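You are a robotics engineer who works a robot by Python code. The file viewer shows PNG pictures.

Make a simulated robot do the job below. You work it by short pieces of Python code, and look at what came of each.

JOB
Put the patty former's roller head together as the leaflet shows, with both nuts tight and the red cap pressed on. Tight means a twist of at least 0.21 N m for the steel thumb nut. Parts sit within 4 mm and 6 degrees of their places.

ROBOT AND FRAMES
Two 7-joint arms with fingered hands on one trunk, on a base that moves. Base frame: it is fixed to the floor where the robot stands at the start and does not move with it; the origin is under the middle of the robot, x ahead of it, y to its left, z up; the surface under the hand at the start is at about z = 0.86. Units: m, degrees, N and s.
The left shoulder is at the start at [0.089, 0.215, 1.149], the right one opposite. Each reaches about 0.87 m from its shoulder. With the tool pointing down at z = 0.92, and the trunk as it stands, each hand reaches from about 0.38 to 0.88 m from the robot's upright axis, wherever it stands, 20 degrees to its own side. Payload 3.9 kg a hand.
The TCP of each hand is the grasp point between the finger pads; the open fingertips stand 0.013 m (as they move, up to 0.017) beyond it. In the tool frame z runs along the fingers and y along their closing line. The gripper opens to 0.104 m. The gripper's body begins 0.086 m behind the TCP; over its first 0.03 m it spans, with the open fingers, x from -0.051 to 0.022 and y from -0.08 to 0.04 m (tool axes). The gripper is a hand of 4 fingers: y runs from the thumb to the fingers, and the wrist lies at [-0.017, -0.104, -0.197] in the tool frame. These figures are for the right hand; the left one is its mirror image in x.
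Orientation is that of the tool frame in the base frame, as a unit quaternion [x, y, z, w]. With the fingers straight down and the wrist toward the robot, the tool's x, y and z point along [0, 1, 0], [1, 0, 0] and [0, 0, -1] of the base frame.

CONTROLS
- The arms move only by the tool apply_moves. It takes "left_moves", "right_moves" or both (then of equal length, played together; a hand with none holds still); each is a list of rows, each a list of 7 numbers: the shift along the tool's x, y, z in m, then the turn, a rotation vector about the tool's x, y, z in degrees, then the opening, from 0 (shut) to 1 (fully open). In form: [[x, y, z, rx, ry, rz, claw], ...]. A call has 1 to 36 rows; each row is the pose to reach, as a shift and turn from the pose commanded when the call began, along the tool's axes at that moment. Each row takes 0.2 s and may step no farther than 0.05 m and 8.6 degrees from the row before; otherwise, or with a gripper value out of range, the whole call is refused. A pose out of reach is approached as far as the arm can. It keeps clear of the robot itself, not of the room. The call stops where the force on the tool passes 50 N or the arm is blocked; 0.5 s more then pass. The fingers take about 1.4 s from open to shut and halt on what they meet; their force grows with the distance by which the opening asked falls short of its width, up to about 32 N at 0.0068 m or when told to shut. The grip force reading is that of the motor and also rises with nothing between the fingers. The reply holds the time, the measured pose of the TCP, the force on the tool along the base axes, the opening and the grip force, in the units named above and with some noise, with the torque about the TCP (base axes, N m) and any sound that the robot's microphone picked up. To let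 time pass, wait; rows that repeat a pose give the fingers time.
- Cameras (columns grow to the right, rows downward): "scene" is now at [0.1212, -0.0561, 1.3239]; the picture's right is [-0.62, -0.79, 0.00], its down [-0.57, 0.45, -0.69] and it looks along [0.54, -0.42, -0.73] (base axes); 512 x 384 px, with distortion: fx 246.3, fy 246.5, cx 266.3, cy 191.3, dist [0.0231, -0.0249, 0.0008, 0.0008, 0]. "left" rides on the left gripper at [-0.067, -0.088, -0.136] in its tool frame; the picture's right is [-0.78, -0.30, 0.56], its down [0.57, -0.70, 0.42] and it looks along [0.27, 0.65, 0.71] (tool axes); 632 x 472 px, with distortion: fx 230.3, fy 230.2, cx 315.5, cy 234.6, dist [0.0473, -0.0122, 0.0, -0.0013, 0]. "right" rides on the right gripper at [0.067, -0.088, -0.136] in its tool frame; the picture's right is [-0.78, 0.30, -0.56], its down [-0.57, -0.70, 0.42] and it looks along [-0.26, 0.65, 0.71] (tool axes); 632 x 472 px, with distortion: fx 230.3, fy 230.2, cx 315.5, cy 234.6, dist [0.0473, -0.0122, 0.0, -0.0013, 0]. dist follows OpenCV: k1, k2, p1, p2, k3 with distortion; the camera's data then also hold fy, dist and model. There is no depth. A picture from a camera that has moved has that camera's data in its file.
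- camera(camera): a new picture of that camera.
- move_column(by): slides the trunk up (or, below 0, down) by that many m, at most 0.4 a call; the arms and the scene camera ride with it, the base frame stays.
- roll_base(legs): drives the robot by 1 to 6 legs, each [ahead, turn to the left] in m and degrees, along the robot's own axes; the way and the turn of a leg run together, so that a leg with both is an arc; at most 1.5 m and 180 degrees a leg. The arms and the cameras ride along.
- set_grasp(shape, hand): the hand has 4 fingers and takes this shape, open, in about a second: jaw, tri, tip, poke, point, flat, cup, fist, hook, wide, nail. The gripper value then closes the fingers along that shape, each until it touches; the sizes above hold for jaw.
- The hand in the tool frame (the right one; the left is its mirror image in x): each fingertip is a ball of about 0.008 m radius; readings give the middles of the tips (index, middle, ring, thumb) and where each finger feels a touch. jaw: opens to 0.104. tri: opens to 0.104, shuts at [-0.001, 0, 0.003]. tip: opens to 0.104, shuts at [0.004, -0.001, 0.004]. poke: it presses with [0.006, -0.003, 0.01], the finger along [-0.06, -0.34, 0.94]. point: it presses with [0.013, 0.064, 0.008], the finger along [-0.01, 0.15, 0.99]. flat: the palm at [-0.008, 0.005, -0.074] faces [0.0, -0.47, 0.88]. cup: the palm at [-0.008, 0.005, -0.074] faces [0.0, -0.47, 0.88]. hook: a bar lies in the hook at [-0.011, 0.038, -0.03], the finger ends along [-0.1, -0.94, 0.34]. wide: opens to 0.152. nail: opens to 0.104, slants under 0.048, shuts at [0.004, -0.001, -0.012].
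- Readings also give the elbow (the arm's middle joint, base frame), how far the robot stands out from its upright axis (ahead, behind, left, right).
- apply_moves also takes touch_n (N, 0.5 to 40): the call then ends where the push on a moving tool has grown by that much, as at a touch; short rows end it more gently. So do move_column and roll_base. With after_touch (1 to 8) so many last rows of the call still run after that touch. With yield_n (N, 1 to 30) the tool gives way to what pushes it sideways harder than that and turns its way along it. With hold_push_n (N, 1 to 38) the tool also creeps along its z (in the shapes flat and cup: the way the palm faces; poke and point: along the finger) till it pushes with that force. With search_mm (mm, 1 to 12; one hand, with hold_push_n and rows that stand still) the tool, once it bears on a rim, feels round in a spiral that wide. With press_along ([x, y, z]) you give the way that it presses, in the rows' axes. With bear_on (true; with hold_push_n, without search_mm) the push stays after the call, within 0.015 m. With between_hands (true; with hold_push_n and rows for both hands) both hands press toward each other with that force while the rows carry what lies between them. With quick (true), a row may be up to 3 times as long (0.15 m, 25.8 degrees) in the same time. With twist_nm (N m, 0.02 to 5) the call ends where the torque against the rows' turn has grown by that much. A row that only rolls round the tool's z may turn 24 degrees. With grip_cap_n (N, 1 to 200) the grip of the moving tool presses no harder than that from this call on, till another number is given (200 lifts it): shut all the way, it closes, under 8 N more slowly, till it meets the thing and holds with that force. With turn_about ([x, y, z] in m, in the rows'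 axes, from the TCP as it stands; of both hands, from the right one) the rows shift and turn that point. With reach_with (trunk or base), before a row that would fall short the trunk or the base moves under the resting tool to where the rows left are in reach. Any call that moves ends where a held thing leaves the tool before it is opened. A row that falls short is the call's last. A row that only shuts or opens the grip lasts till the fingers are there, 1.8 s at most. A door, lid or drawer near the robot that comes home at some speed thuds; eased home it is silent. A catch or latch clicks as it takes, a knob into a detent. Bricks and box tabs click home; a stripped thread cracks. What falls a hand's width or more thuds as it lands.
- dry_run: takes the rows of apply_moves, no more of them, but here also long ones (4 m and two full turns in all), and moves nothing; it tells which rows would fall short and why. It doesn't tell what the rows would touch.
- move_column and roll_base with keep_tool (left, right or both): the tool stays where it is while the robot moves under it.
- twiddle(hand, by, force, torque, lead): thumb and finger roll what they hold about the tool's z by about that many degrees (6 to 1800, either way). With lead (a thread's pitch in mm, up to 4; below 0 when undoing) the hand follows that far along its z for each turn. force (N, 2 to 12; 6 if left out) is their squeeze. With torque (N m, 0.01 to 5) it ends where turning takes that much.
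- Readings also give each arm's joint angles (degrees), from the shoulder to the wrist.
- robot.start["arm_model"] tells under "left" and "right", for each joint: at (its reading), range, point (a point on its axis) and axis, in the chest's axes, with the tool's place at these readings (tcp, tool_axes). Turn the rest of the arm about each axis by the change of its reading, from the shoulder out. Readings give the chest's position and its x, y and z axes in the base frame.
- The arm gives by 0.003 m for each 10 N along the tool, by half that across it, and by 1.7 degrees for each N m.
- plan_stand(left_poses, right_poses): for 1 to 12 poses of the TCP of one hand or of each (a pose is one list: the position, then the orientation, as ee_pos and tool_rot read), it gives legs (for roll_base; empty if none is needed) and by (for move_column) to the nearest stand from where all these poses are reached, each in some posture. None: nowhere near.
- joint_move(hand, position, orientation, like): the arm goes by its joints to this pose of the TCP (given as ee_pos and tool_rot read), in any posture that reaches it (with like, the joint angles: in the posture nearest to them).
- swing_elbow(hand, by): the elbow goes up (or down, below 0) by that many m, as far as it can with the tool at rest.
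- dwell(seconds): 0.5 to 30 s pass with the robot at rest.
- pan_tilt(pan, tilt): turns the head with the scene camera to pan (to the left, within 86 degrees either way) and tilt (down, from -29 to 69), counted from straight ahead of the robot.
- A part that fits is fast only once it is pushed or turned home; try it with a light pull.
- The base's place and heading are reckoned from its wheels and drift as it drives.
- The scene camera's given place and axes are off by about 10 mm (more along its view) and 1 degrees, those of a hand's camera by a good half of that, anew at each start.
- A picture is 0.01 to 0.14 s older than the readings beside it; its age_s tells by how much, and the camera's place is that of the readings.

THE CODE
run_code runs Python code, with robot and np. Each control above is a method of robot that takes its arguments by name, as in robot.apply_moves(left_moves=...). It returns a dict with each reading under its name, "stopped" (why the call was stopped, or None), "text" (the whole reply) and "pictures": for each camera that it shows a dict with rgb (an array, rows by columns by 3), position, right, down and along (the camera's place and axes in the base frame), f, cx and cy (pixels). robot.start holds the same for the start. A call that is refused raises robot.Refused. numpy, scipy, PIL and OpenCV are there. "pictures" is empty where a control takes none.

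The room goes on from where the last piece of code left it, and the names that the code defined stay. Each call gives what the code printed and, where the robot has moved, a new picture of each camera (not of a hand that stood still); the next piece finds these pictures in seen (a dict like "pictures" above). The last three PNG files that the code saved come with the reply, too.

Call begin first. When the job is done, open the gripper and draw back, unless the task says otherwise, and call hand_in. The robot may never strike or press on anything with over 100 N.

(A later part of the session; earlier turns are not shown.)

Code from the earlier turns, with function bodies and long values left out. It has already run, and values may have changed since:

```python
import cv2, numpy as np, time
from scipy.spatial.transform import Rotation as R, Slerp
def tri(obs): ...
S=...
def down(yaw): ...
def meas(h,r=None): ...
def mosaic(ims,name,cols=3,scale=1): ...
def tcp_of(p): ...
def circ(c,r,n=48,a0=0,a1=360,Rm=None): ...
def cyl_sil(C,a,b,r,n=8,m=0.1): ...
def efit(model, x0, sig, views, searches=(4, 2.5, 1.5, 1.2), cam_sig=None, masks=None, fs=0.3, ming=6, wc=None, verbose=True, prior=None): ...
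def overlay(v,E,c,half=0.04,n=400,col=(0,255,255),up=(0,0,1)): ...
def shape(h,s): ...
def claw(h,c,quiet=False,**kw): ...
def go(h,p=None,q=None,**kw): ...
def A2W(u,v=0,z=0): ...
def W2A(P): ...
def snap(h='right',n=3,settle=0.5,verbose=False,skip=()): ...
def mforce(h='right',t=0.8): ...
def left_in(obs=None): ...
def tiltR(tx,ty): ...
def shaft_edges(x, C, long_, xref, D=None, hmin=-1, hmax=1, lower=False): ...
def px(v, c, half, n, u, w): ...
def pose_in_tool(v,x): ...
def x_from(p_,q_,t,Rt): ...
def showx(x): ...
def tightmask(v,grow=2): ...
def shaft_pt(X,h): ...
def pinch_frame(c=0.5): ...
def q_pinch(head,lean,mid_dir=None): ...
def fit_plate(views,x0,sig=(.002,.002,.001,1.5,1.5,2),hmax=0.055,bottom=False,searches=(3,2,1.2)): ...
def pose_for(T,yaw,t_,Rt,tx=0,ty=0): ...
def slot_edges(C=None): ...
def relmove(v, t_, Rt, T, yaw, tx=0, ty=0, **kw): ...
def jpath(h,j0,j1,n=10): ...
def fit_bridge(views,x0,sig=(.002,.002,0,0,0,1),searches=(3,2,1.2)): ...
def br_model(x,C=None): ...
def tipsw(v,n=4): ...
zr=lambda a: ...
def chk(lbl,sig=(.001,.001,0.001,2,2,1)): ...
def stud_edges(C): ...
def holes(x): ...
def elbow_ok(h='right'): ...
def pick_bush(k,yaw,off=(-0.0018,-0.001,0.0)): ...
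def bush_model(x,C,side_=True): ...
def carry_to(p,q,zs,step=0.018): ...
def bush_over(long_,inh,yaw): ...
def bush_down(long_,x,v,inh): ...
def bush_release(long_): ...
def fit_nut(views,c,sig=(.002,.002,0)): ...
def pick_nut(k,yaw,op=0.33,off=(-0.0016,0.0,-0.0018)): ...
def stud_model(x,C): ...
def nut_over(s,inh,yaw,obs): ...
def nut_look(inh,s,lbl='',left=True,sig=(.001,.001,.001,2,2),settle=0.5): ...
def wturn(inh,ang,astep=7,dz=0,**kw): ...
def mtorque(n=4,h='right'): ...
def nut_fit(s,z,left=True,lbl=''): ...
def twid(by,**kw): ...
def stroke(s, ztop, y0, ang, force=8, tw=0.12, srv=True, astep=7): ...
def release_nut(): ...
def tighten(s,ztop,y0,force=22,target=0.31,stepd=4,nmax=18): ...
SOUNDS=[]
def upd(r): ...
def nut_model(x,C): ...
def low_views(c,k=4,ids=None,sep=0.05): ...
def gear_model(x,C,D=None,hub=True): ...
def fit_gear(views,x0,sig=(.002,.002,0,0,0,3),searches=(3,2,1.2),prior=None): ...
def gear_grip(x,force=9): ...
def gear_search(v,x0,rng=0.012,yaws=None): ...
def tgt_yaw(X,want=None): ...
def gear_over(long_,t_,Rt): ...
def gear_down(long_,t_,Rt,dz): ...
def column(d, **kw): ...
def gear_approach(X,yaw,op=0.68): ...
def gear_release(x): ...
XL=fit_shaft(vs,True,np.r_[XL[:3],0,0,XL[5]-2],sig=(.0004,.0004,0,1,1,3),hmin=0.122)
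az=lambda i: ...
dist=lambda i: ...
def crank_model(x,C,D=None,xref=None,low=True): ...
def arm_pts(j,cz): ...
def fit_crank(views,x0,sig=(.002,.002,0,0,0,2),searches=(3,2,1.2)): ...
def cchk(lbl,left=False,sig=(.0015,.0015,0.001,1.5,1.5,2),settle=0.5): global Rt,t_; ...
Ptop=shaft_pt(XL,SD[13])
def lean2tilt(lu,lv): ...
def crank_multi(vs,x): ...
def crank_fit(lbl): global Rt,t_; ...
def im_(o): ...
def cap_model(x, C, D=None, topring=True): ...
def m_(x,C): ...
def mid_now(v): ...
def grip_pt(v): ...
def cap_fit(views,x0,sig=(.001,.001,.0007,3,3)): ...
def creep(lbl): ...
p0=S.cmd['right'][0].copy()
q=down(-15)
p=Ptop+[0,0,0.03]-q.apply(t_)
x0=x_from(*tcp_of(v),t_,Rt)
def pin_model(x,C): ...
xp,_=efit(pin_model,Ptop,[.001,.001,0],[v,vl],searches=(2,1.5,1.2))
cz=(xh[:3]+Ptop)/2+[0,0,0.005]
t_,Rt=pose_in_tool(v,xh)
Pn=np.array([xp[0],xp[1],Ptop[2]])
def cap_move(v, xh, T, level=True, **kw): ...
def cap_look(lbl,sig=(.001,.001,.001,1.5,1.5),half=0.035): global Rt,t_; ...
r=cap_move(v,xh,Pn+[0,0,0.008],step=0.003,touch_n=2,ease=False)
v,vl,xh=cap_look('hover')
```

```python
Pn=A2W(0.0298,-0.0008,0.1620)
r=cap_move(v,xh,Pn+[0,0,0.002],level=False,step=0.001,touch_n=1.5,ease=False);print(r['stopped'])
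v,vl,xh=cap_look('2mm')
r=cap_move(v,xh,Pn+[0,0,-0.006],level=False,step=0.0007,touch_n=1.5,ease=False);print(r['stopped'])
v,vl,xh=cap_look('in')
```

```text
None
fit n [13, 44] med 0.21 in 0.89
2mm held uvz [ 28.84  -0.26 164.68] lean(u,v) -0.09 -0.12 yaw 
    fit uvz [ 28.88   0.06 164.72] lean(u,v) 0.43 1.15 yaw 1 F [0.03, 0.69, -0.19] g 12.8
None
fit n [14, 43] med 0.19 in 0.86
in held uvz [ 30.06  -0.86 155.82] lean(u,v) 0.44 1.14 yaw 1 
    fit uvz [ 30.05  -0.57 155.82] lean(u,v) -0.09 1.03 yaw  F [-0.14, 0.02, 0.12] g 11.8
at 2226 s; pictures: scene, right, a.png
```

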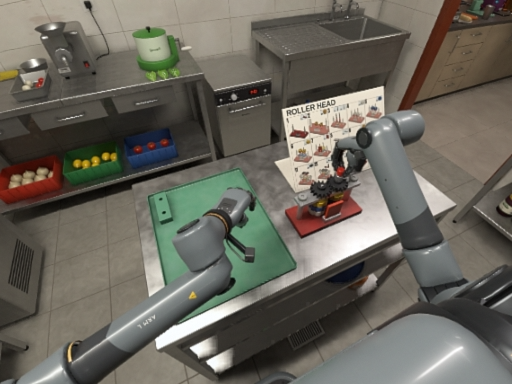

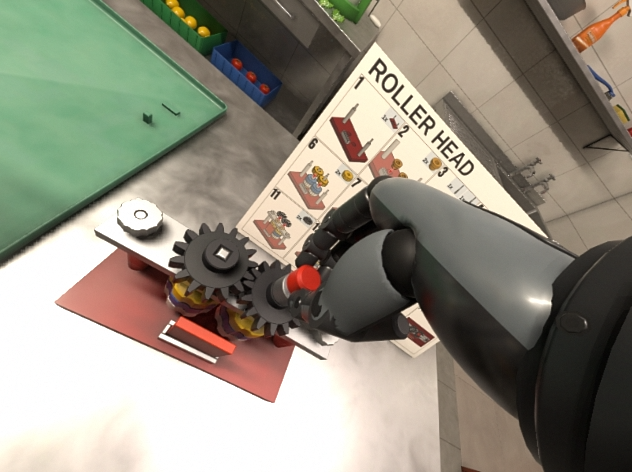

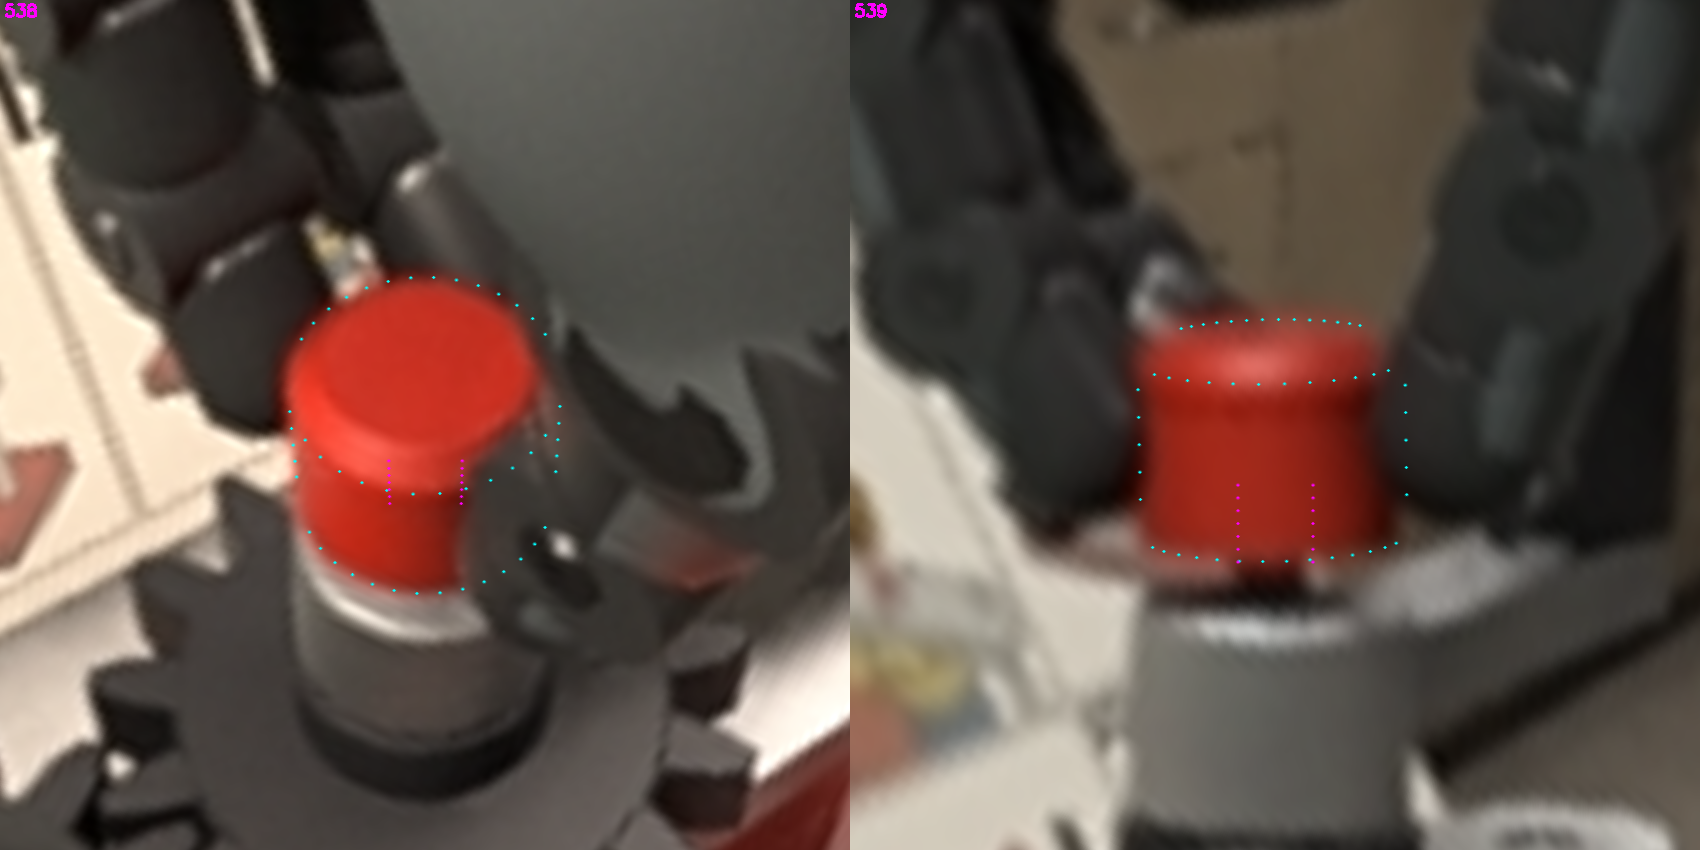

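```python
n0=len(SOUNDS)
r=go('right',S.cmd['right'][0]+[0,0,-0.008],step=0.0007,touch_n=2.5,ease=False);print(r['stopped']);print(r['text'][:1500])
v,vl,xh=cap_look('touch');print(SOUNDS[n0:])
```

```text
stopped in row 12 (right hand): the force on the tool changed by as much as was asked; the commanded pose now lies on the row's line, as far along as the tool got
clock: 2228.4
left_ee_pos: [0.4415, -0.2696, 1.0331]
left_tool_rot: [0.937, 0.273, 0.06, 0.209]
left_force: [0.3, 0.2, -0.6]
left_torque: [0.01, -0.01, -0.03]
left_gripper_width: 0.0149
left_grasp_force: 0.0
left_shape: jaw
left_fingertips: [[-0.0078, 0.0153, 0.0039], [0.0112, 0.0161, 0.0044], [0.0305, 0.0166, 0.0013], [-0.0001, -0.0168, 0.0026]]
left_joint angles: [32.9, 25.3, -67.4, 108.7, -5.1, -47.0, 52.6]
left_elbow: [0.3211, 0.2334, 1.1211]
right_ee_pos: [0.3767, -0.5739, 1.0435]
right_tool_rot: [0.793, 0.61, -0.002, -0.01]
right_force: [-0.4, -0.2, 1.9]
right_torque: [-0.01, -0.03, 0.0]
right_gripper_width: 0.0123
right_grasp_force: 12.0
right_shape: tri
right_fingertips: [[0.0079, 0.0149, 0.0043], [-0.0112, 0.0114, 0.005], [-0.0296, -0.0045, -0.0655], [-0.0002, -0.0151, 0.0033]]
right_touch: [[0.0068, 0.0107, 0.0035], [-0.0062, 0.0079, 0.0029], -, [0.0008, -0.0094, 0.0028]]
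right_joint angles: [1.7, 30.2, 18.9, 112.0, 35.4, -84.1, -3.4]
right_elbow: [0.009, -0.3913, 1.0943]
right joints allow a turn about the tool's z of: [210.0, -190.0]
trunk travel left (down, up): [-0.793, 0.147]
robot x, y, heading: [0.0001, -0.0023, -14.7]
stands out: [0.563, 0.24, 0.367, 0.513]
chest position: [-0.0002, -0.0007, 1.3397]
chest axes: [[0.9668, -0.2557, 0.0], [0.2557, 0.9668, 0.0], [0.0, 0.0, 1.0]]
head pan, tilt: [-25.0, 48.0]
stopped in row 12 (right hand): the force on the tool changed by as much as was asked; the commanded pose now lies on the row's line, as far along as the to
fit n [12, 43] med 0.19 in 0.84
touch held uvz [ 30.53  -0.28 150.16] lean(u,v) -0.08 1.00 yaw  
    fit uvz [ 30.53  -0.63 150.54] lean(u,v) 0.68 1.96 yaw 1 F [0.07, -0.09, 0.95] g 11.9
[]
at 2229 s; pictures: scene, right, a.png
```

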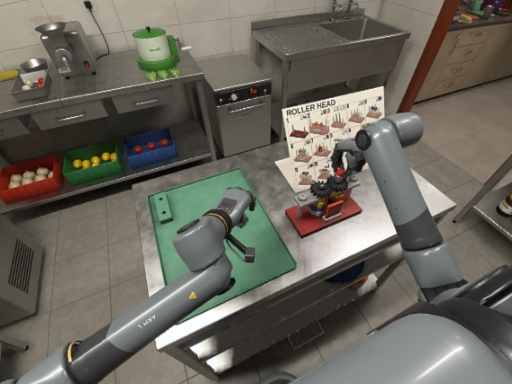

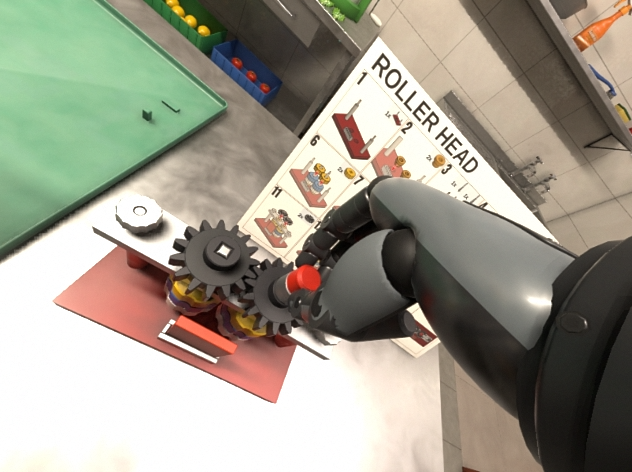

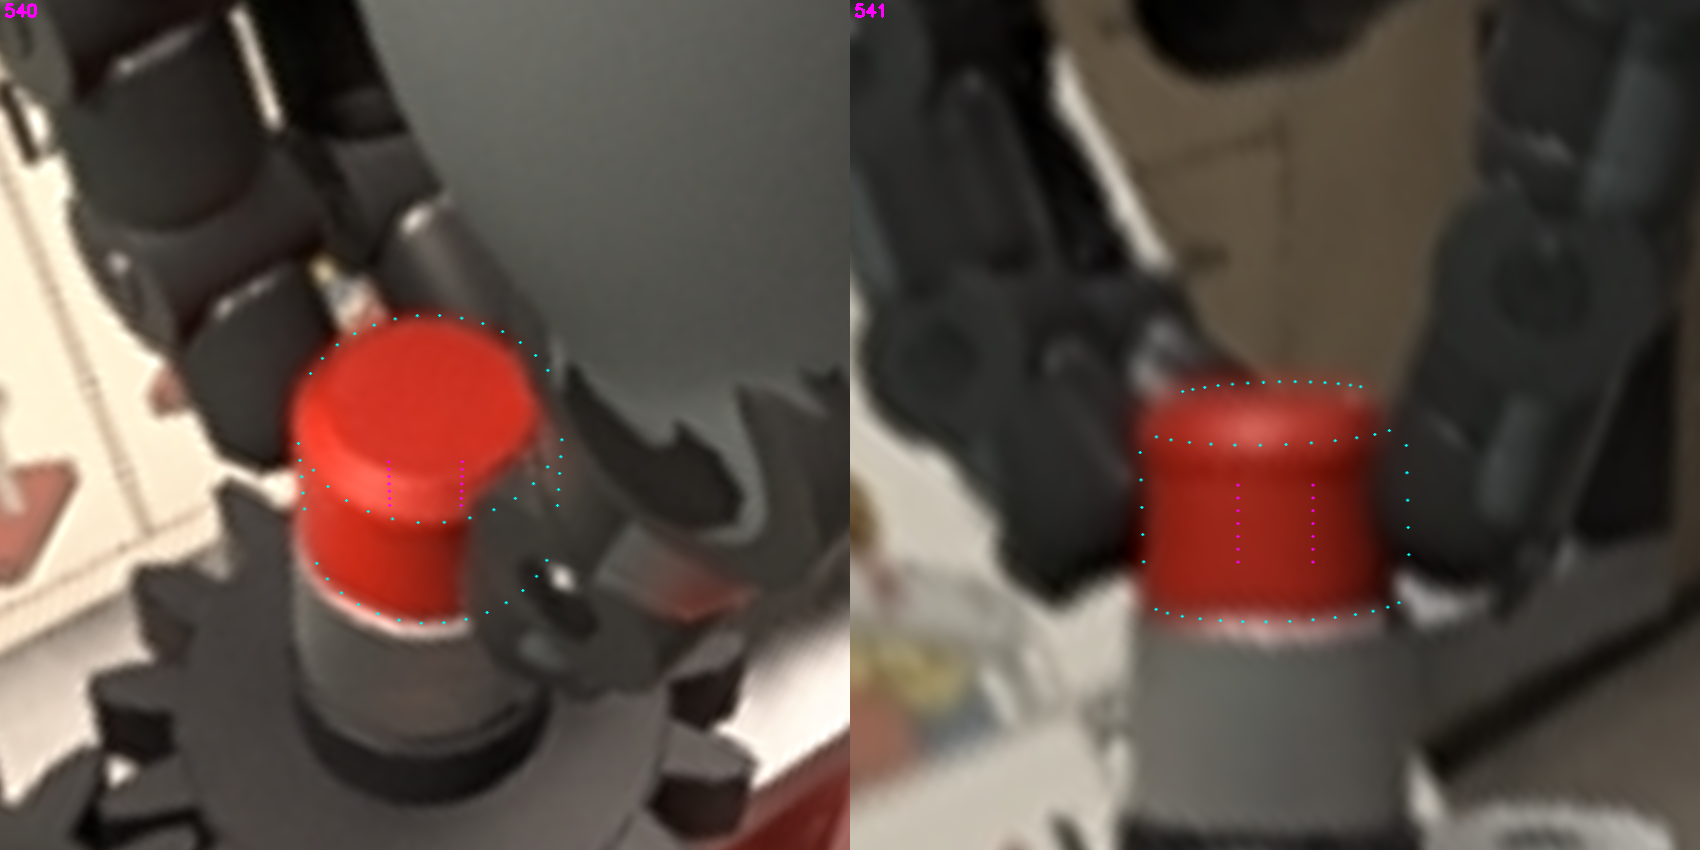

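```python
claw('right',0.0,grip_cap_n=3,quiet=True)
claw('right',0.32)
r=go('right',S.cmd['right'][0]+[0,0,0.065],step=0.004,touch_n=2.5,ease=False);print(r['stopped'])
v=snap();vl=snap('left',settle=0)
xcap=cap_fit([v,vl],xh,sig=(.001,.001,.001,2,2));print(showx(xcap))
mosaic([overlay(w,[cap_model(xcap,w['position'])],Pn+[0,0,-0.005],0.035,850) for w in (v,vl)],'a.png',2)
print(SOUNDS[n0:])
```

```text
SOUND 2231.0 heard: snap
right t=2231.0 pos [ 0.3768 -0.574   1.043 ] yaw -14.9 z [-0.015  0.013 -1.   ] F [-1.2, 0.2, -0.4] T [0.02, 0.03, 0.0] w 0.0315 g 0.0 stop: None
None
fit n [50, 48] med 0.21 in 0.84
uvz [ 30.33  -0.27 150.48] lean(u,v) 0.91 -0.58 yaw 14.9
[(2231.0, 'heard: snap')]
at 2235 s; pictures: scene, right, a.png
```

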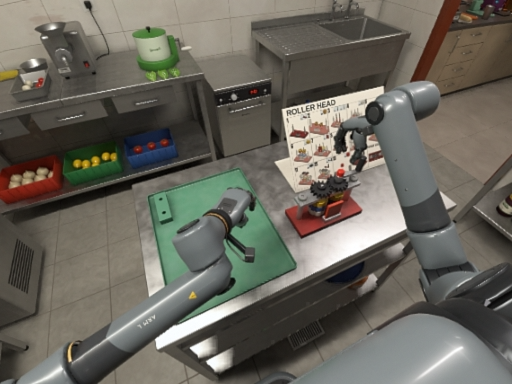

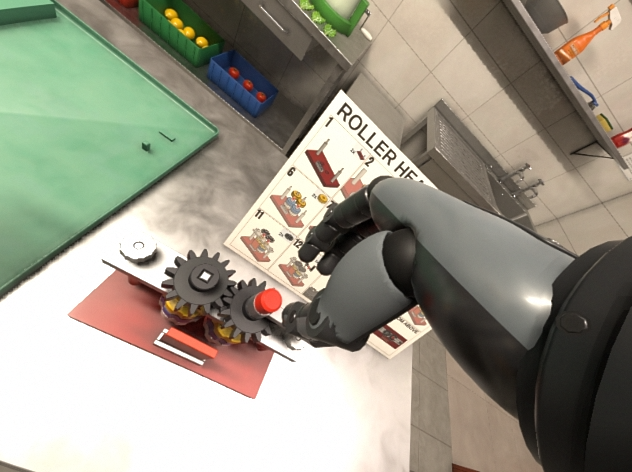

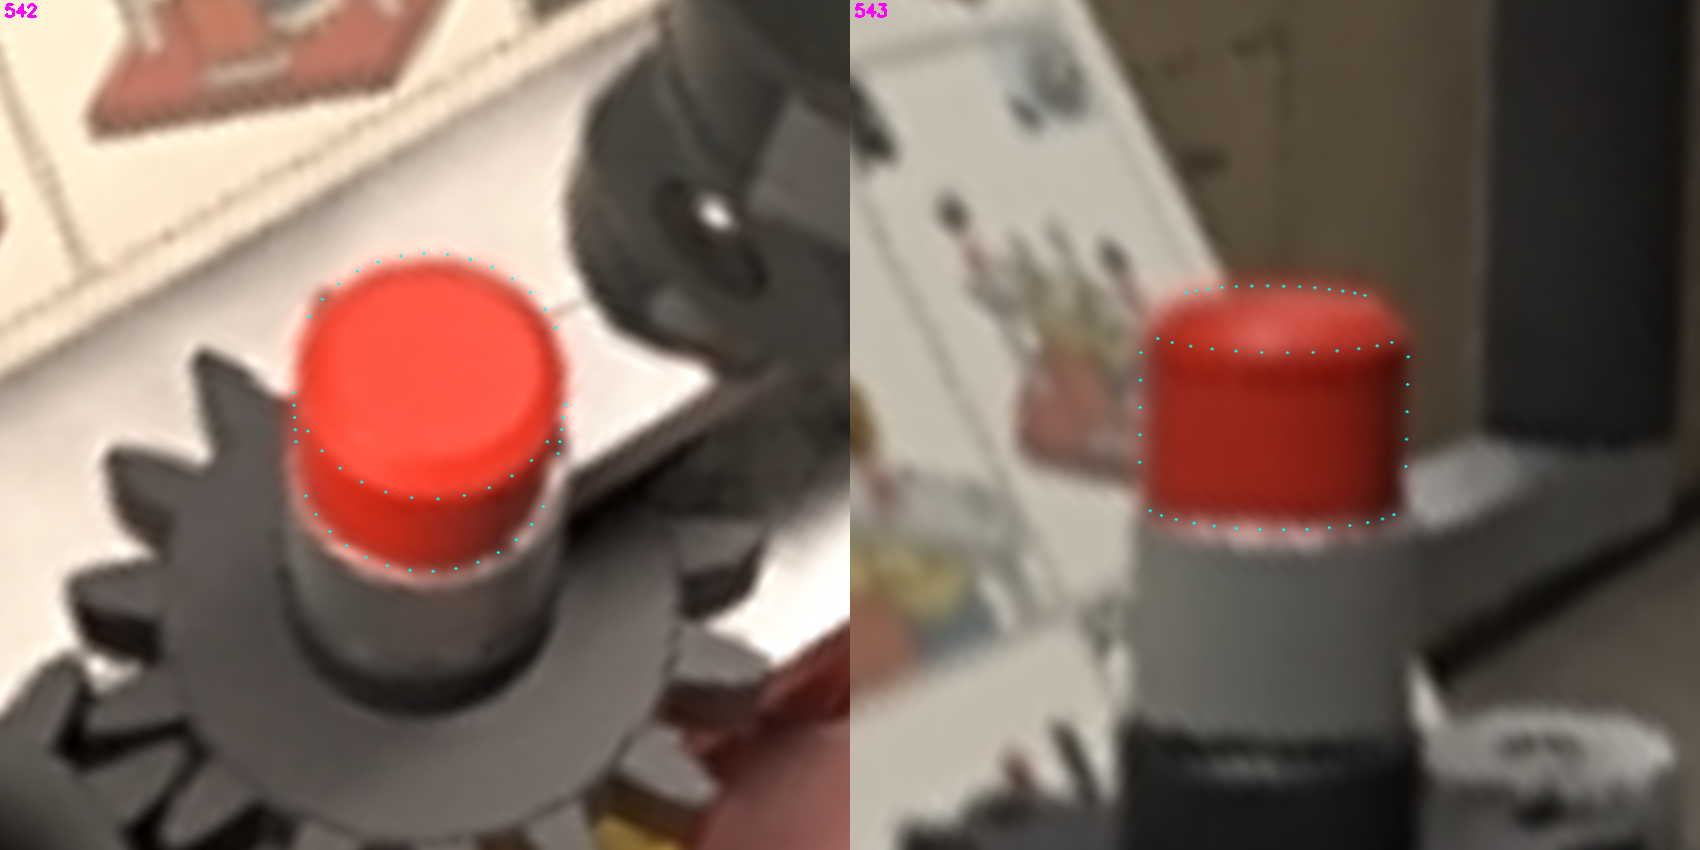

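```python
go('right',S.cmd['right'][0]+[0,0,0.012],step=0.006)
shape('right','poke')
print(S.last['right_fingertips'],S.last['right_gripper_width'])
tipc=np.array(S.last['right_fingertips'][0]);print(tipc)
captop=shaft_pt(xcap,0.0165);print(W2A(captop)*1000)
q=down(-10)
r=go('right',captop+[0,0,0.035]-q.apply(tipc),q,step=0.005,touch_n=2.5);print(r['stopped'])
v=snap();vl=snap('left',settle=0)
p_,q_=tcp_of(v);tp=p_+q_.apply(tipc);print(W2A(tp)*1000)
mosaic([overlay(w,[cap_model(xcap,w['position']),circ(tp,0.008,16)],captop+[0,0,0.02],0.07,850) for w in (v,vl)],'a.png',2)
```

```text
[[0.0057, -0.0061, 0.0007], [-0.0102, -0.0032, -0.0447], [-0.03, -0.0065, -0.0472], [0.0185, 0.0031, -0.0334]] 0.0
[ 0.0057 -0.0061  0.0007]
[ 30.588   -0.4407 166.9807]
None
[ 31.7574   0.5094 202.6613]
at 2241 s; pictures: scene, right, a.png
```

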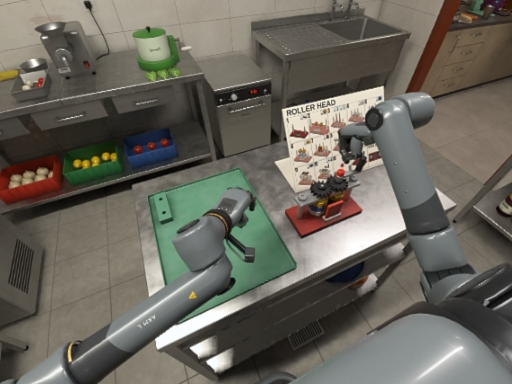

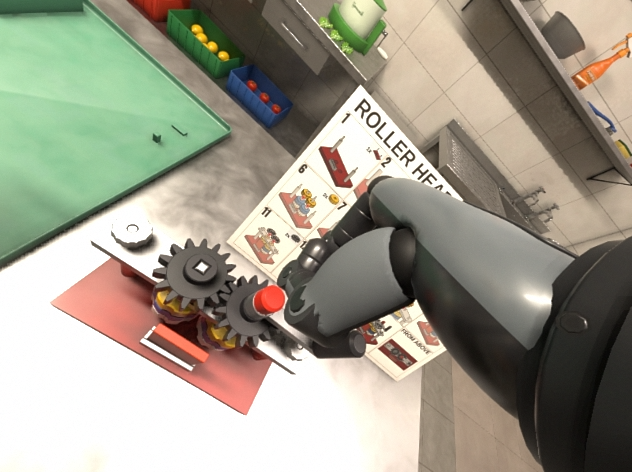

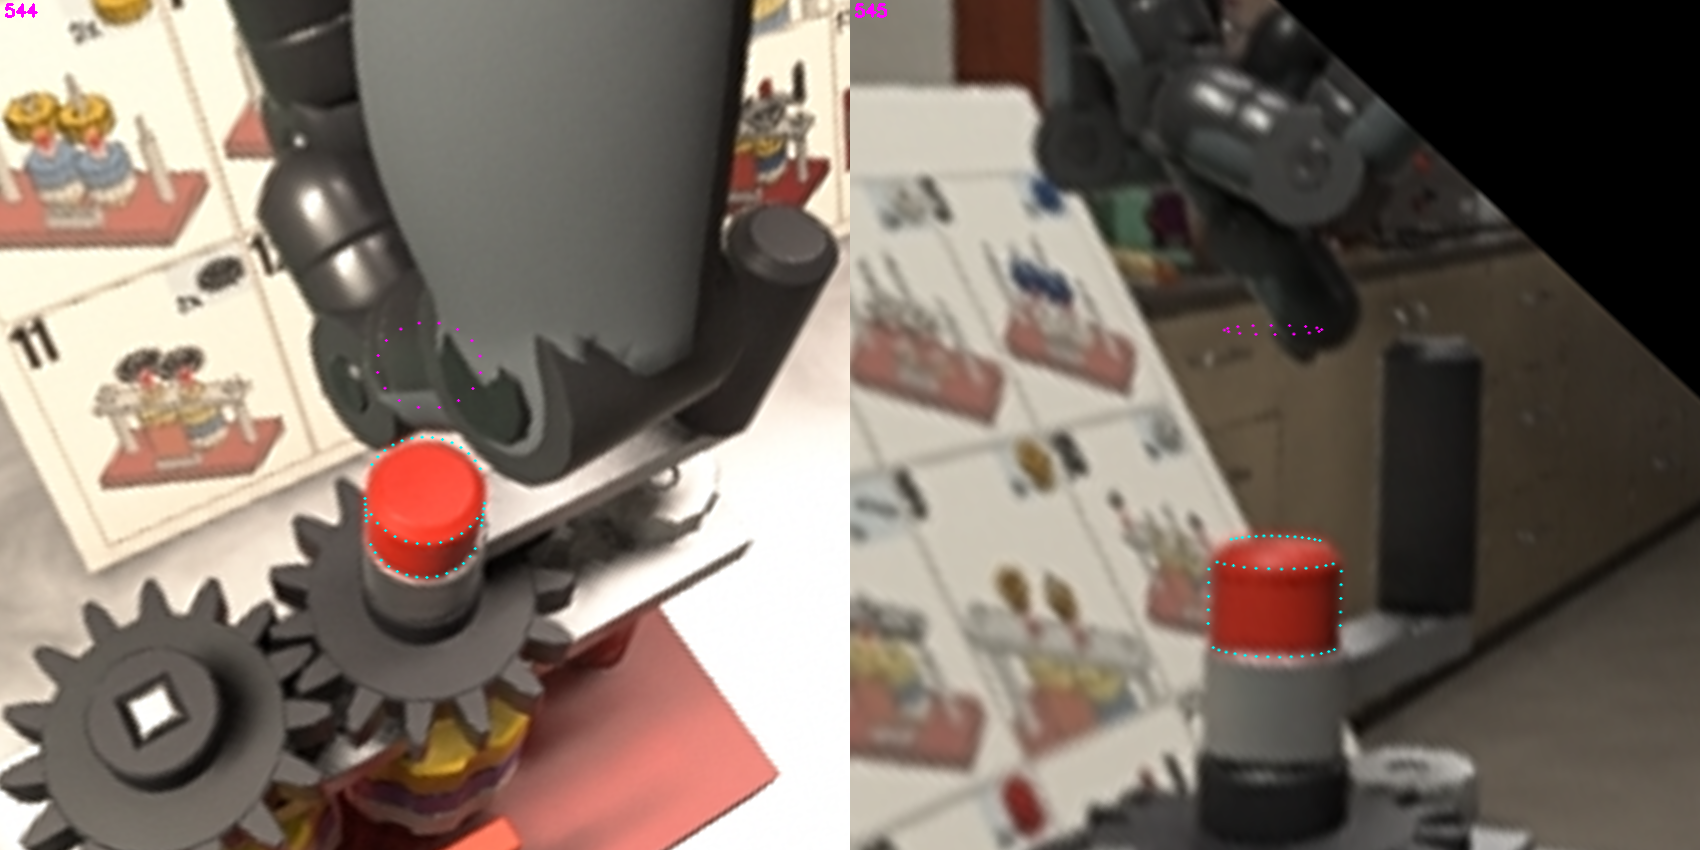

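```python
print(S.last['right_fingertips'],S.last['right_gripper_width'],S.last['right_shape'])
print({k:v for k,v in S.__dict__.items() if k not in('last','cmd') and len(str(v))<300})
claw('right',1.0)
upd(robot.dwell(seconds=1))
print(S.last['right_fingertips'],S.last['right_gripper_width'])
tipc=np.array(S.last['right_fingertips'][0])
v=snap();vl=snap('left',settle=0)
p_,q_=tcp_of(v);tp=p_+q_.apply(tipc);print(W2A(tp)*1000)
mosaic([overlay(w,[cap_model(xcap,w['position']),circ(tp,0.008,16)],captop+[0,0,0.02],0.07,850) for w in (v,vl)],'a.png',2)
```

```text
[[0.0059, -0.0138, -0.0025], [-0.0111, -0.004, -0.0463], [-0.03, -0.0064, -0.053], [0.018, 0.0005, -0.0341]] 0.0 poke
{'claw': {'left': 0.15, 'right': 1.0}}
right t=2241.6 pos [ 0.3837 -0.5814  1.0844] yaw -10.0 z [ 0.002  0.004 -1.   ] F [0.5, 0.8, 0.3] T [0.02, 0.03, 0.02] w 0.0 g 0.0 stop: None
[[0.0059, -0.0138, -0.0025], [-0.0111, -0.004, -0.0463], [-0.03, -0.0064, -0.053], [0.018, 0.0005, -0.0341]] 0.0
[ 32.2751  -7.1987 205.766 ]
at 2243 s; pictures: scene, a.png
```

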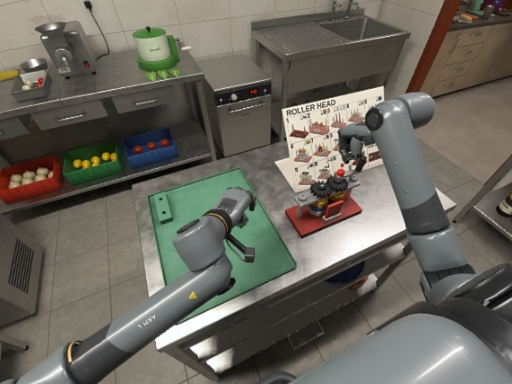

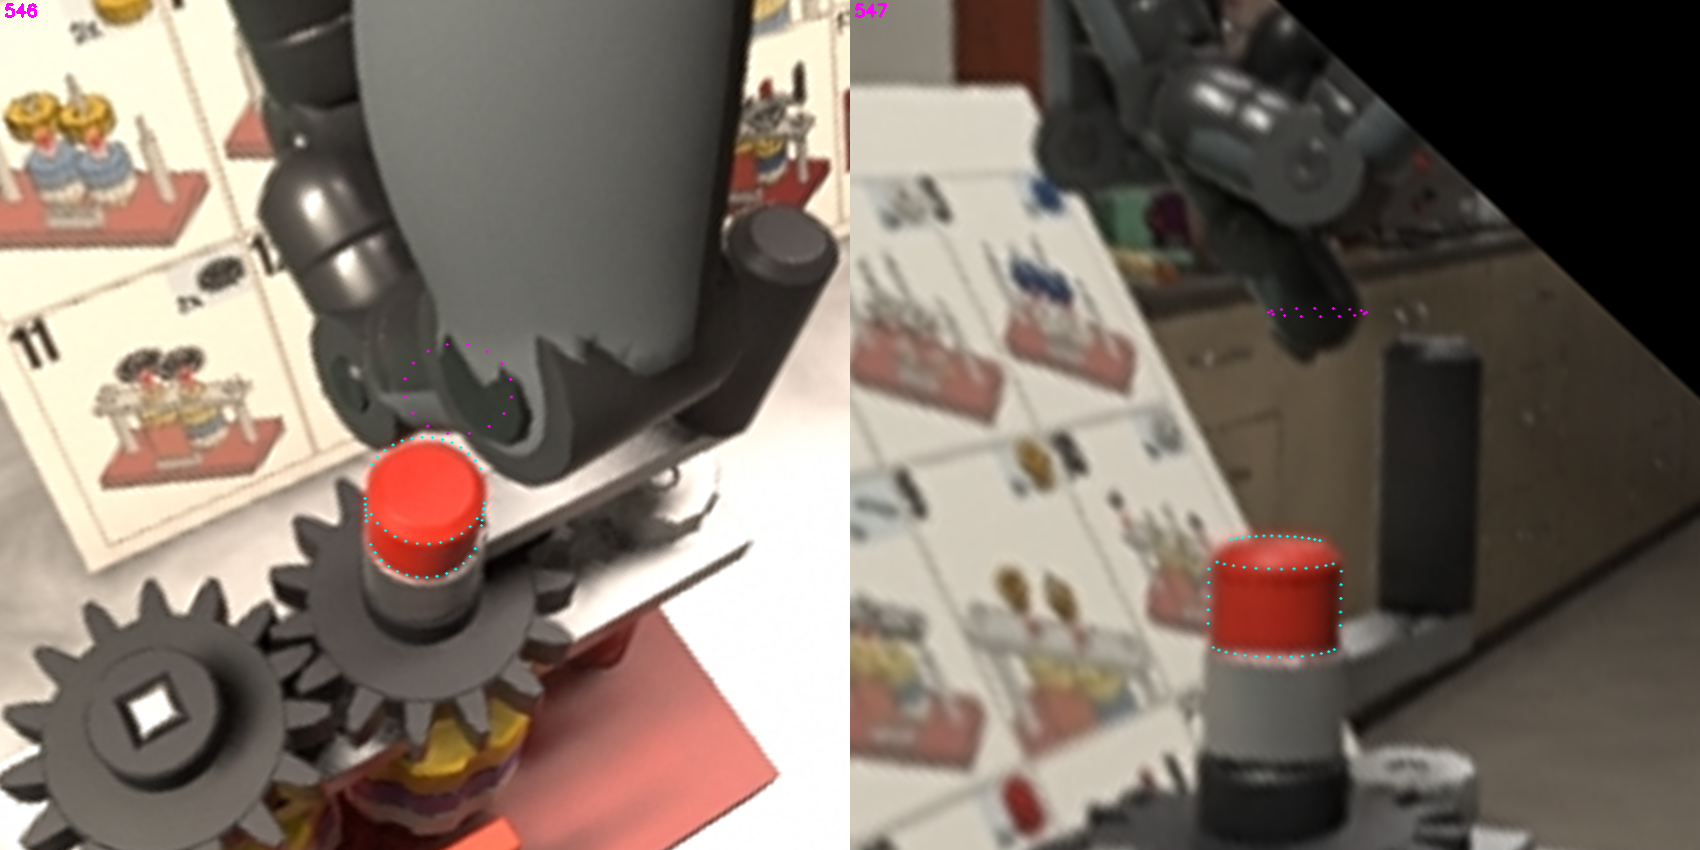

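```python
claw('right',1.0,grip_cap_n=200)
upd(robot.dwell(seconds=1))
print(S.last['right_fingertips'],S.last['right_gripper_width'],S.last.get('right_touch'))
shape('right','poke')
upd(robot.dwell(seconds=1.5))
print(S.last['right_fingertips'],S.last['right_gripper_width'],S.last.get('right_touch'))
tipc=np.array(S.last['right_fingertips'][0])
v=snap();vl=snap('left',settle=0)
p_,q_=tcp_of(v);tp=p_+q_.apply(tipc);print(W2A(tp)*1000)
mosaic([overlay(w,[cap_model(xcap,w['position']),circ(tp,0.008,16)],captop+[0,0,0.02],0.07,850) for w in (v,vl)],'a.png',2)
```

```text
right t=2243.8 pos [ 0.3837 -0.5813  1.0845] yaw -10.0 z [ 0.002  0.004 -1.   ] F [-0.3, 0.2, -0.3] T [-0.01, 0.02, 0.03] w 0.0 g 0.0 stop: None
[[0.0059, -0.0138, -0.0025], [-0.0111, -0.004, -0.0463], [-0.03, -0.0064, -0.053], [0.018, 0.0005, -0.0341]] 0.0 None
[[0.0059, -0.0138, -0.0025], [-0.0111, -0.004, -0.0463], [-0.03, -0.0064, -0.053], [0.018, 0.0005, -0.0341]] 0.0 None
[ 32.2807  -7.188  205.7819]
at 2248 s; pictures: scene, a.png
```

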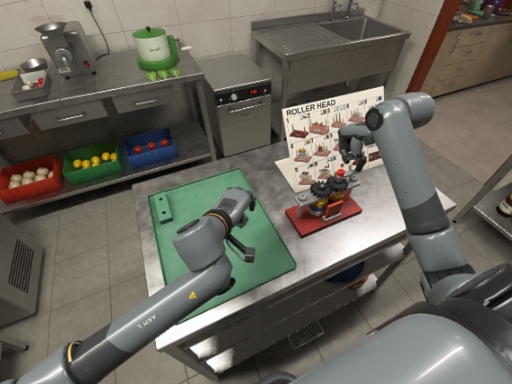

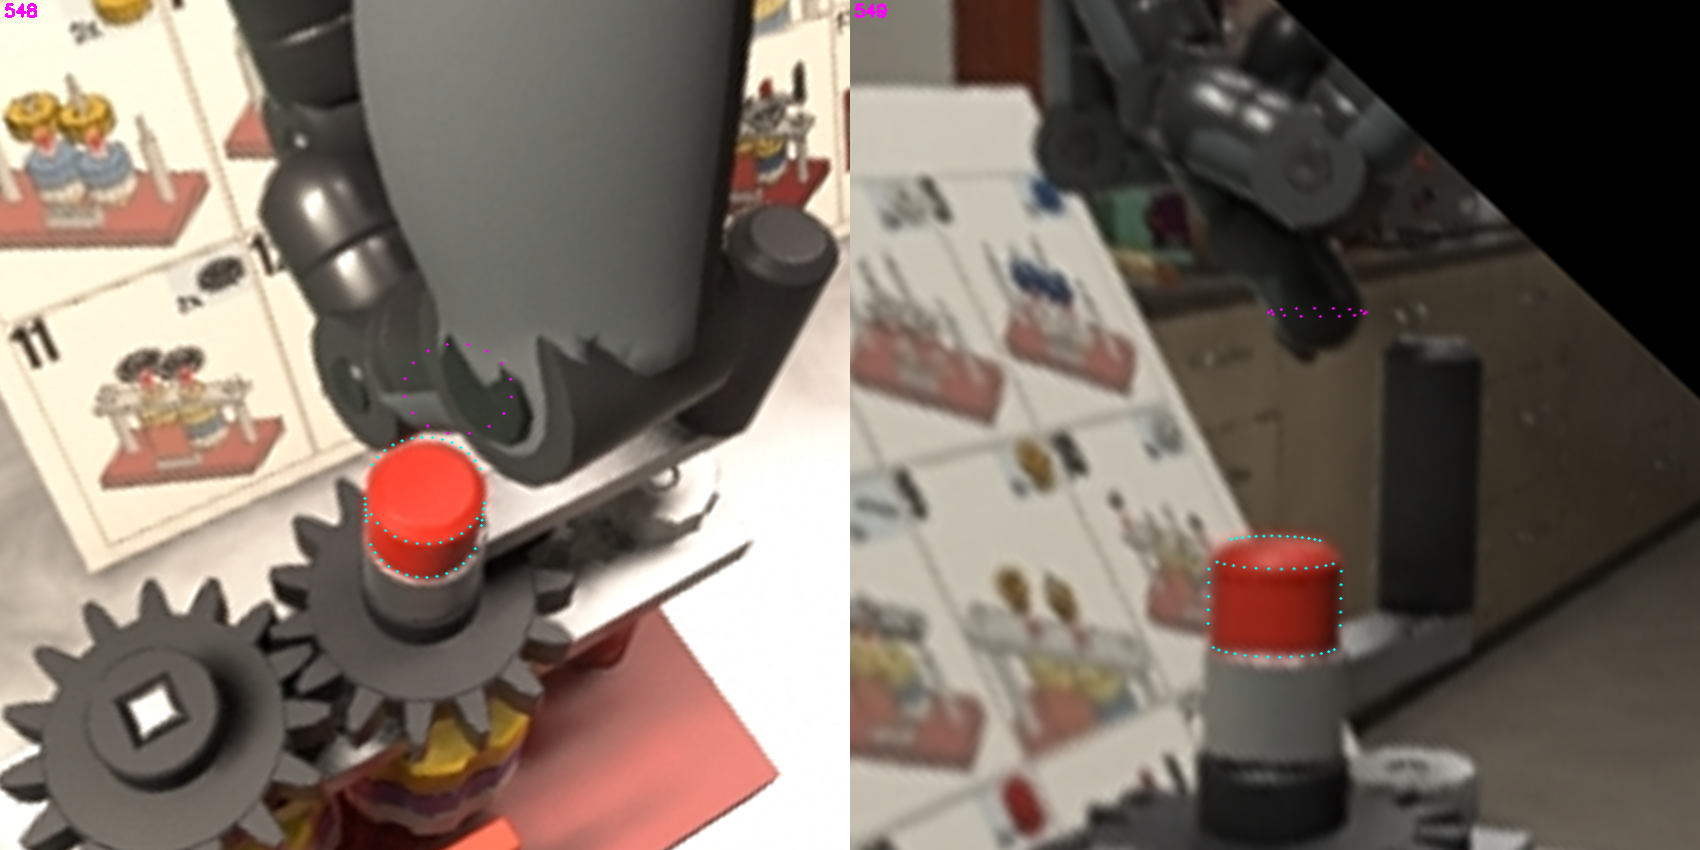

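```python
go('right',S.cmd['right'][0]+[0,0,0.025],step=0.006)
shape('right','jaw');upd(robot.dwell(seconds=1))
print(S.last['right_fingertips'])
shape('right','poke')
upd(robot.dwell(seconds=1.5))
print(S.last['right_fingertips'],S.last['right_gripper_width'],S.last.get('right_touch'))
tipc=np.array(S.last['right_fingertips'][0])
```

```text
[[0.0118, 0.0548, 0.004], [-0.0116, 0.059, 0.0039], [-0.0356, 0.0605, 0.0005], [0.0005, -0.0605, 0.0006]]
[[0.0073, 0.0004, 0.0026], [-0.0103, -0.0045, -0.0453], [-0.0297, -0.0075, -0.0542], [0.0071, -0.0032, -0.0398]] 0.0 None
at 2255 s; pictures: scene, right
```

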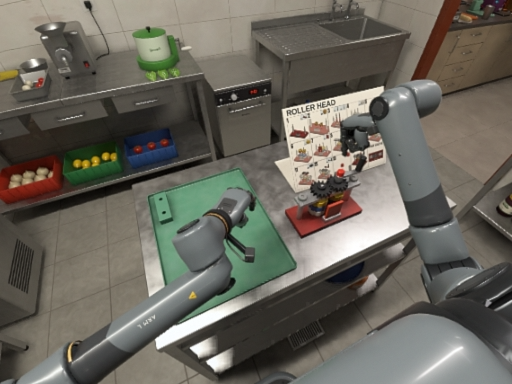

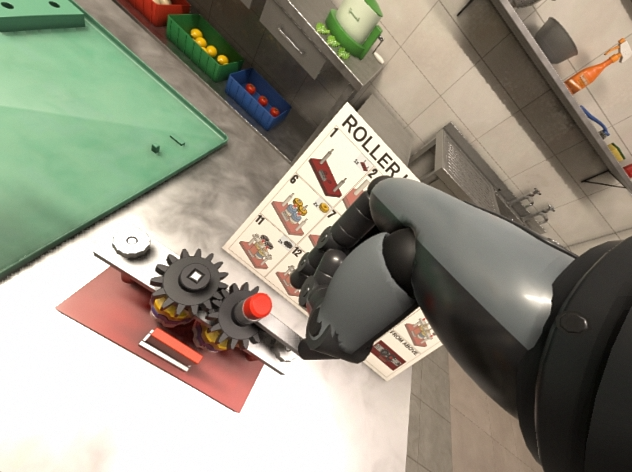

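```python
q=down(-10)
captop=A2W(0.0303,-0.0005,0.167)
r=go('right',captop+[0,0,0.022]-q.apply(tipc),q,step=0.004,touch_n=2.5);print(r['stopped'])
v=snap();tipc=np.array(S.last['right_fingertips'][0]);p_,q_=tcp_of(v);tp=p_+q_.apply(tipc);print(W2A(tp)*1000)
e=captop+[0,0,0.006]-tp
r=go('right',S.cmd['right'][0]+e,step=0.0015,touch_n=2.0,ease=False);print(r['stopped'])
v=snap();vl=snap('left',settle=0)
p_,q_=tcp_of(v);tp=p_+q_.apply(S.last['right_fingertips'][0]);print(W2A(tp)*1000,S.last['right_mean force'],S.last.get('right_touch'))
mosaic([overlay(w,[cap_model(xcap,w['position']),circ(tp,0.008,16)],captop+[0,0,0.01],0.06,850) for w in (v,vl)],'a.png',2)
```

```text
None
[ 32.1463   0.4107 190.6164]
stopped in row 11 (right hand): the force on the tool changed by as much as was asked; the commanded pose now lies on the row's line, as far along as the tool got
[ 29.7234  -1.2807 176.601 ] [0.14, 0.1, 0.5] [[0.0105, 0.0033, 0.0126], None, None, None]
at 2261 s; pictures: scene, right, a.png
```

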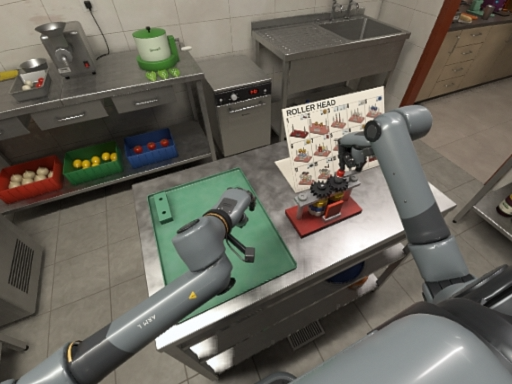

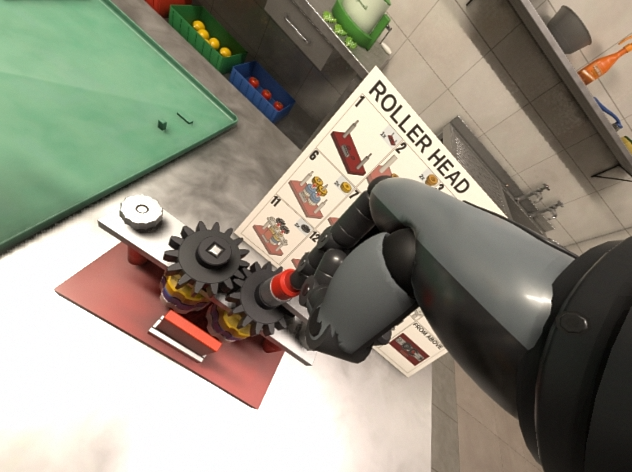

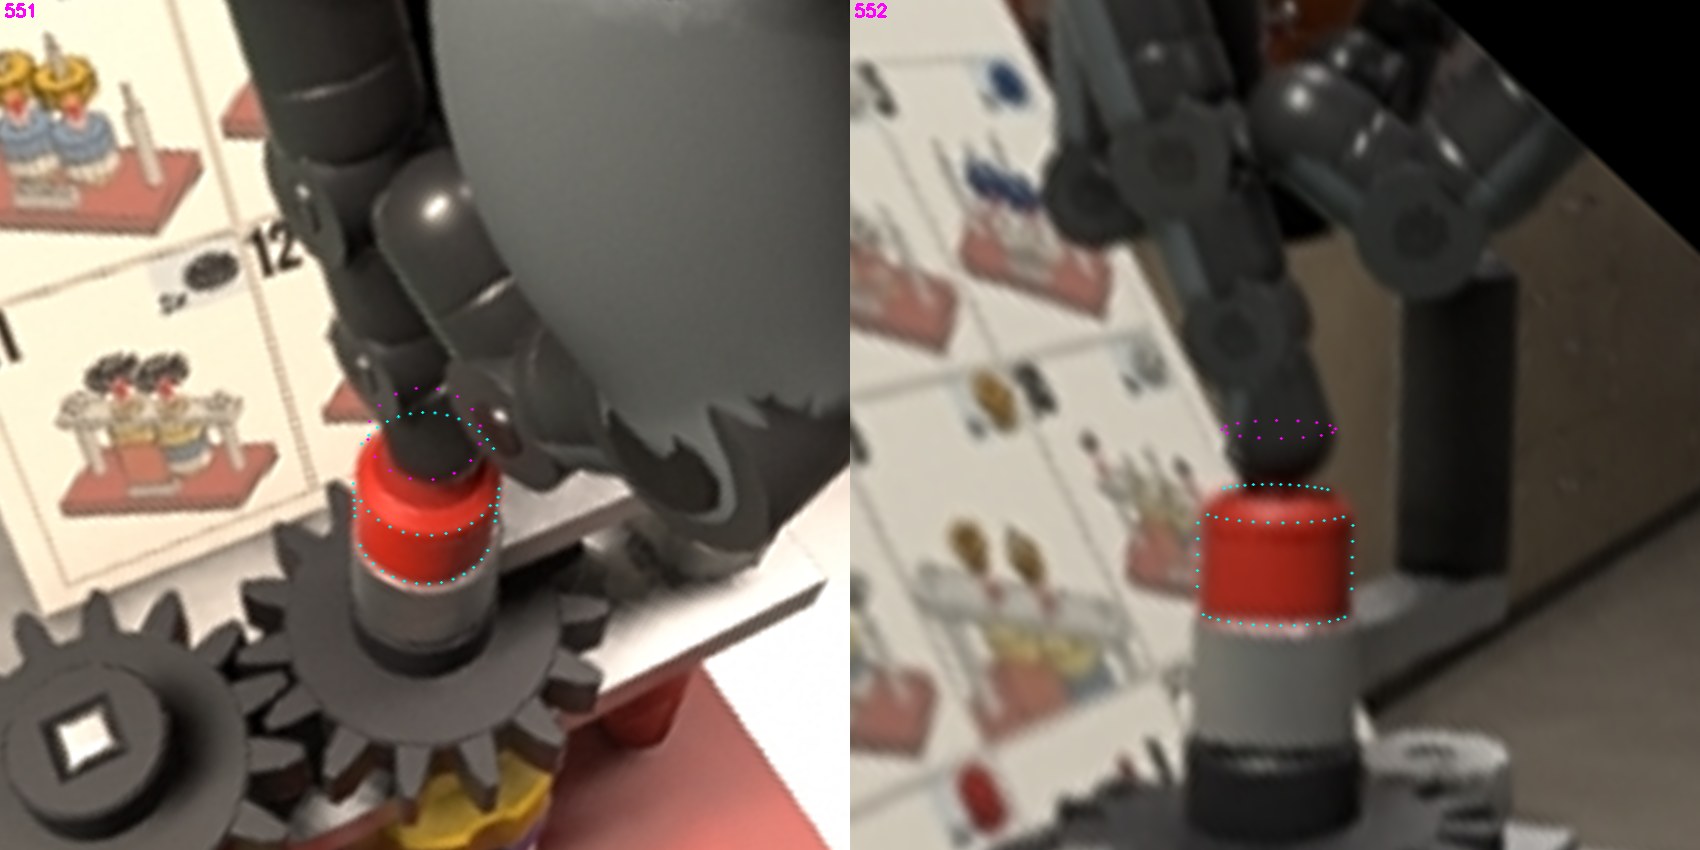

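```python
n1=len(SOUNDS);pstart=S.cmd['right'][0].copy()
for i in range(9):
    r=go('right',S.cmd['right'][0]+[0,0,-0.0013],step=0.0007,ease=False)
    F=mforce('right',0.6)
    p_,q_=meas('right');tp=p_+q_.apply(S.last['right_fingertips'][0])
    print(i,'F',F,'tip',(W2A(tp)*1000).round(1),S.last['right_fingertips'][0],S.last.get('right_touch'),r['stopped'])
    if F[2]>20 or np.linalg.norm(F[:2])>5 or np.linalg.norm((tp-captop)[:2])>0.005: break
upd(robot.dwell(seconds=1.5))
v=snap();vl=snap('left',settle=0)
print(SOUNDS[n1:],S.last['right_mean force'])
mosaic([overlay(w,[cap_model(xcap,w['position'])],captop+[0,0,0.0],0.05,850) for w in (v,vl)],'a.png',2)
r=go('right',pstart+[0,0,0.002],step=0.0015,ease=False)
r=go('right',pstart+[0,0,0.03],step=0.004,touch_n=3,ease=False)
print(SOUNDS[n1:])
```

```text
0 F [0.16 0.52 2.31] tip [ 30.4  -0.  176. ] [0.0073, 0.0004, 0.0026] [[0.0109, 0.0013, 0.0115], None, None, None] None
1 F [ 0.22 -0.43  5.3 ] tip [ 30.7  -1.3 176. ] [0.0067, -0.0008, 0.0022] [[0.0108, 0.0028, 0.0109], None, None, None] None
2 F [-0.59 -0.36  6.52] tip [ 30.4  -2.  176.2] [0.0067, -0.0008, 0.0022] [[0.0112, 0.0036, 0.0112], None, None, None] None
3 F [-0.98  0.35  7.92] tip [ 30.6   0.8 175.6] [0.0063, 0.0014, 0.0038] [[0.0122, 0.0045, 0.011], None, None, None] None
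!! off target [ 0.0007 -0.0006  0.0082] 0.5846505387522589
["right joints allow a turn about the tool's z of: [210.0, -180.0]"]
Traceback (most recent call last):
  File "code223", line 3, in <module>
    r=go('right',S.cmd['right'][0]+[0,0,-0.0013],step=0.0007,ease=False)
Halt: off target
at 2267 s; pictures: scene
```

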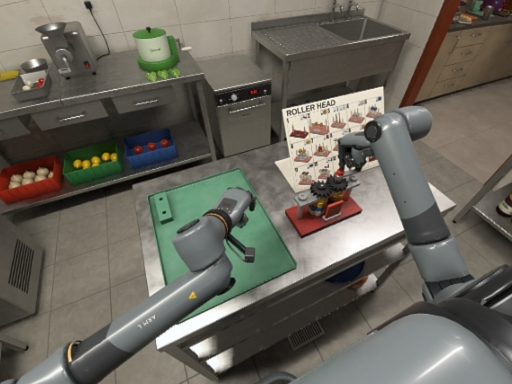

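```python
print(mforce('right',0.6),S.cmd['right'][0],meas('right')[0])
for N in (15,21):
    r=upd(robot.apply_moves(right_moves=[[0,0,0,0,0,0,1.0]]*10,hold_push_n=N,press_along=[0,0,1]))
    p_,q_=meas('right');tp=p_+q_.apply(S.last['right_fingertips'][0])
    print(N,'F',S.last['right_force'],S.last.get('right_mean force'),'tip',(W2A(tp)*1000).round(1),S.last['right_fingertips'][0],S.last.get('right_touch'),r['stopped'])
    print(r['text'].split('head pan')[1][:600])
    if np.linalg.norm((tp-captop)[:2])>0.005: break
print(mforce('right',0.6));print(SOUNDS[n1:])
```

```text
[-1.1   0.31 10.37] [ 0.3767 -0.5791  1.0606] [ 0.3769 -0.5791  1.0607]
15 F [-1.8, 0.5, 16.2] [-1.46, -0.05, 14.09] tip [ 29.1   1.1 177.4] [0.0073, 0.0016, 0.0033] [[0.0114, 0.0044, 0.0119], None, None, None] None
, tilt: [-25.0, 48.0]
21 F [-2.2, -0.8, 20.0] [-2.13, 0.07, 19.85] tip [ 29.    1.3 177.3] [0.0073, 0.0016, 0.0033] [[0.0121, 0.0047, 0.0125], None, None, None] None
, tilt: [-25.0, 48.0]
[-1.98  0.18 20.68]
[]
at 2273 s; pictures: scene
```

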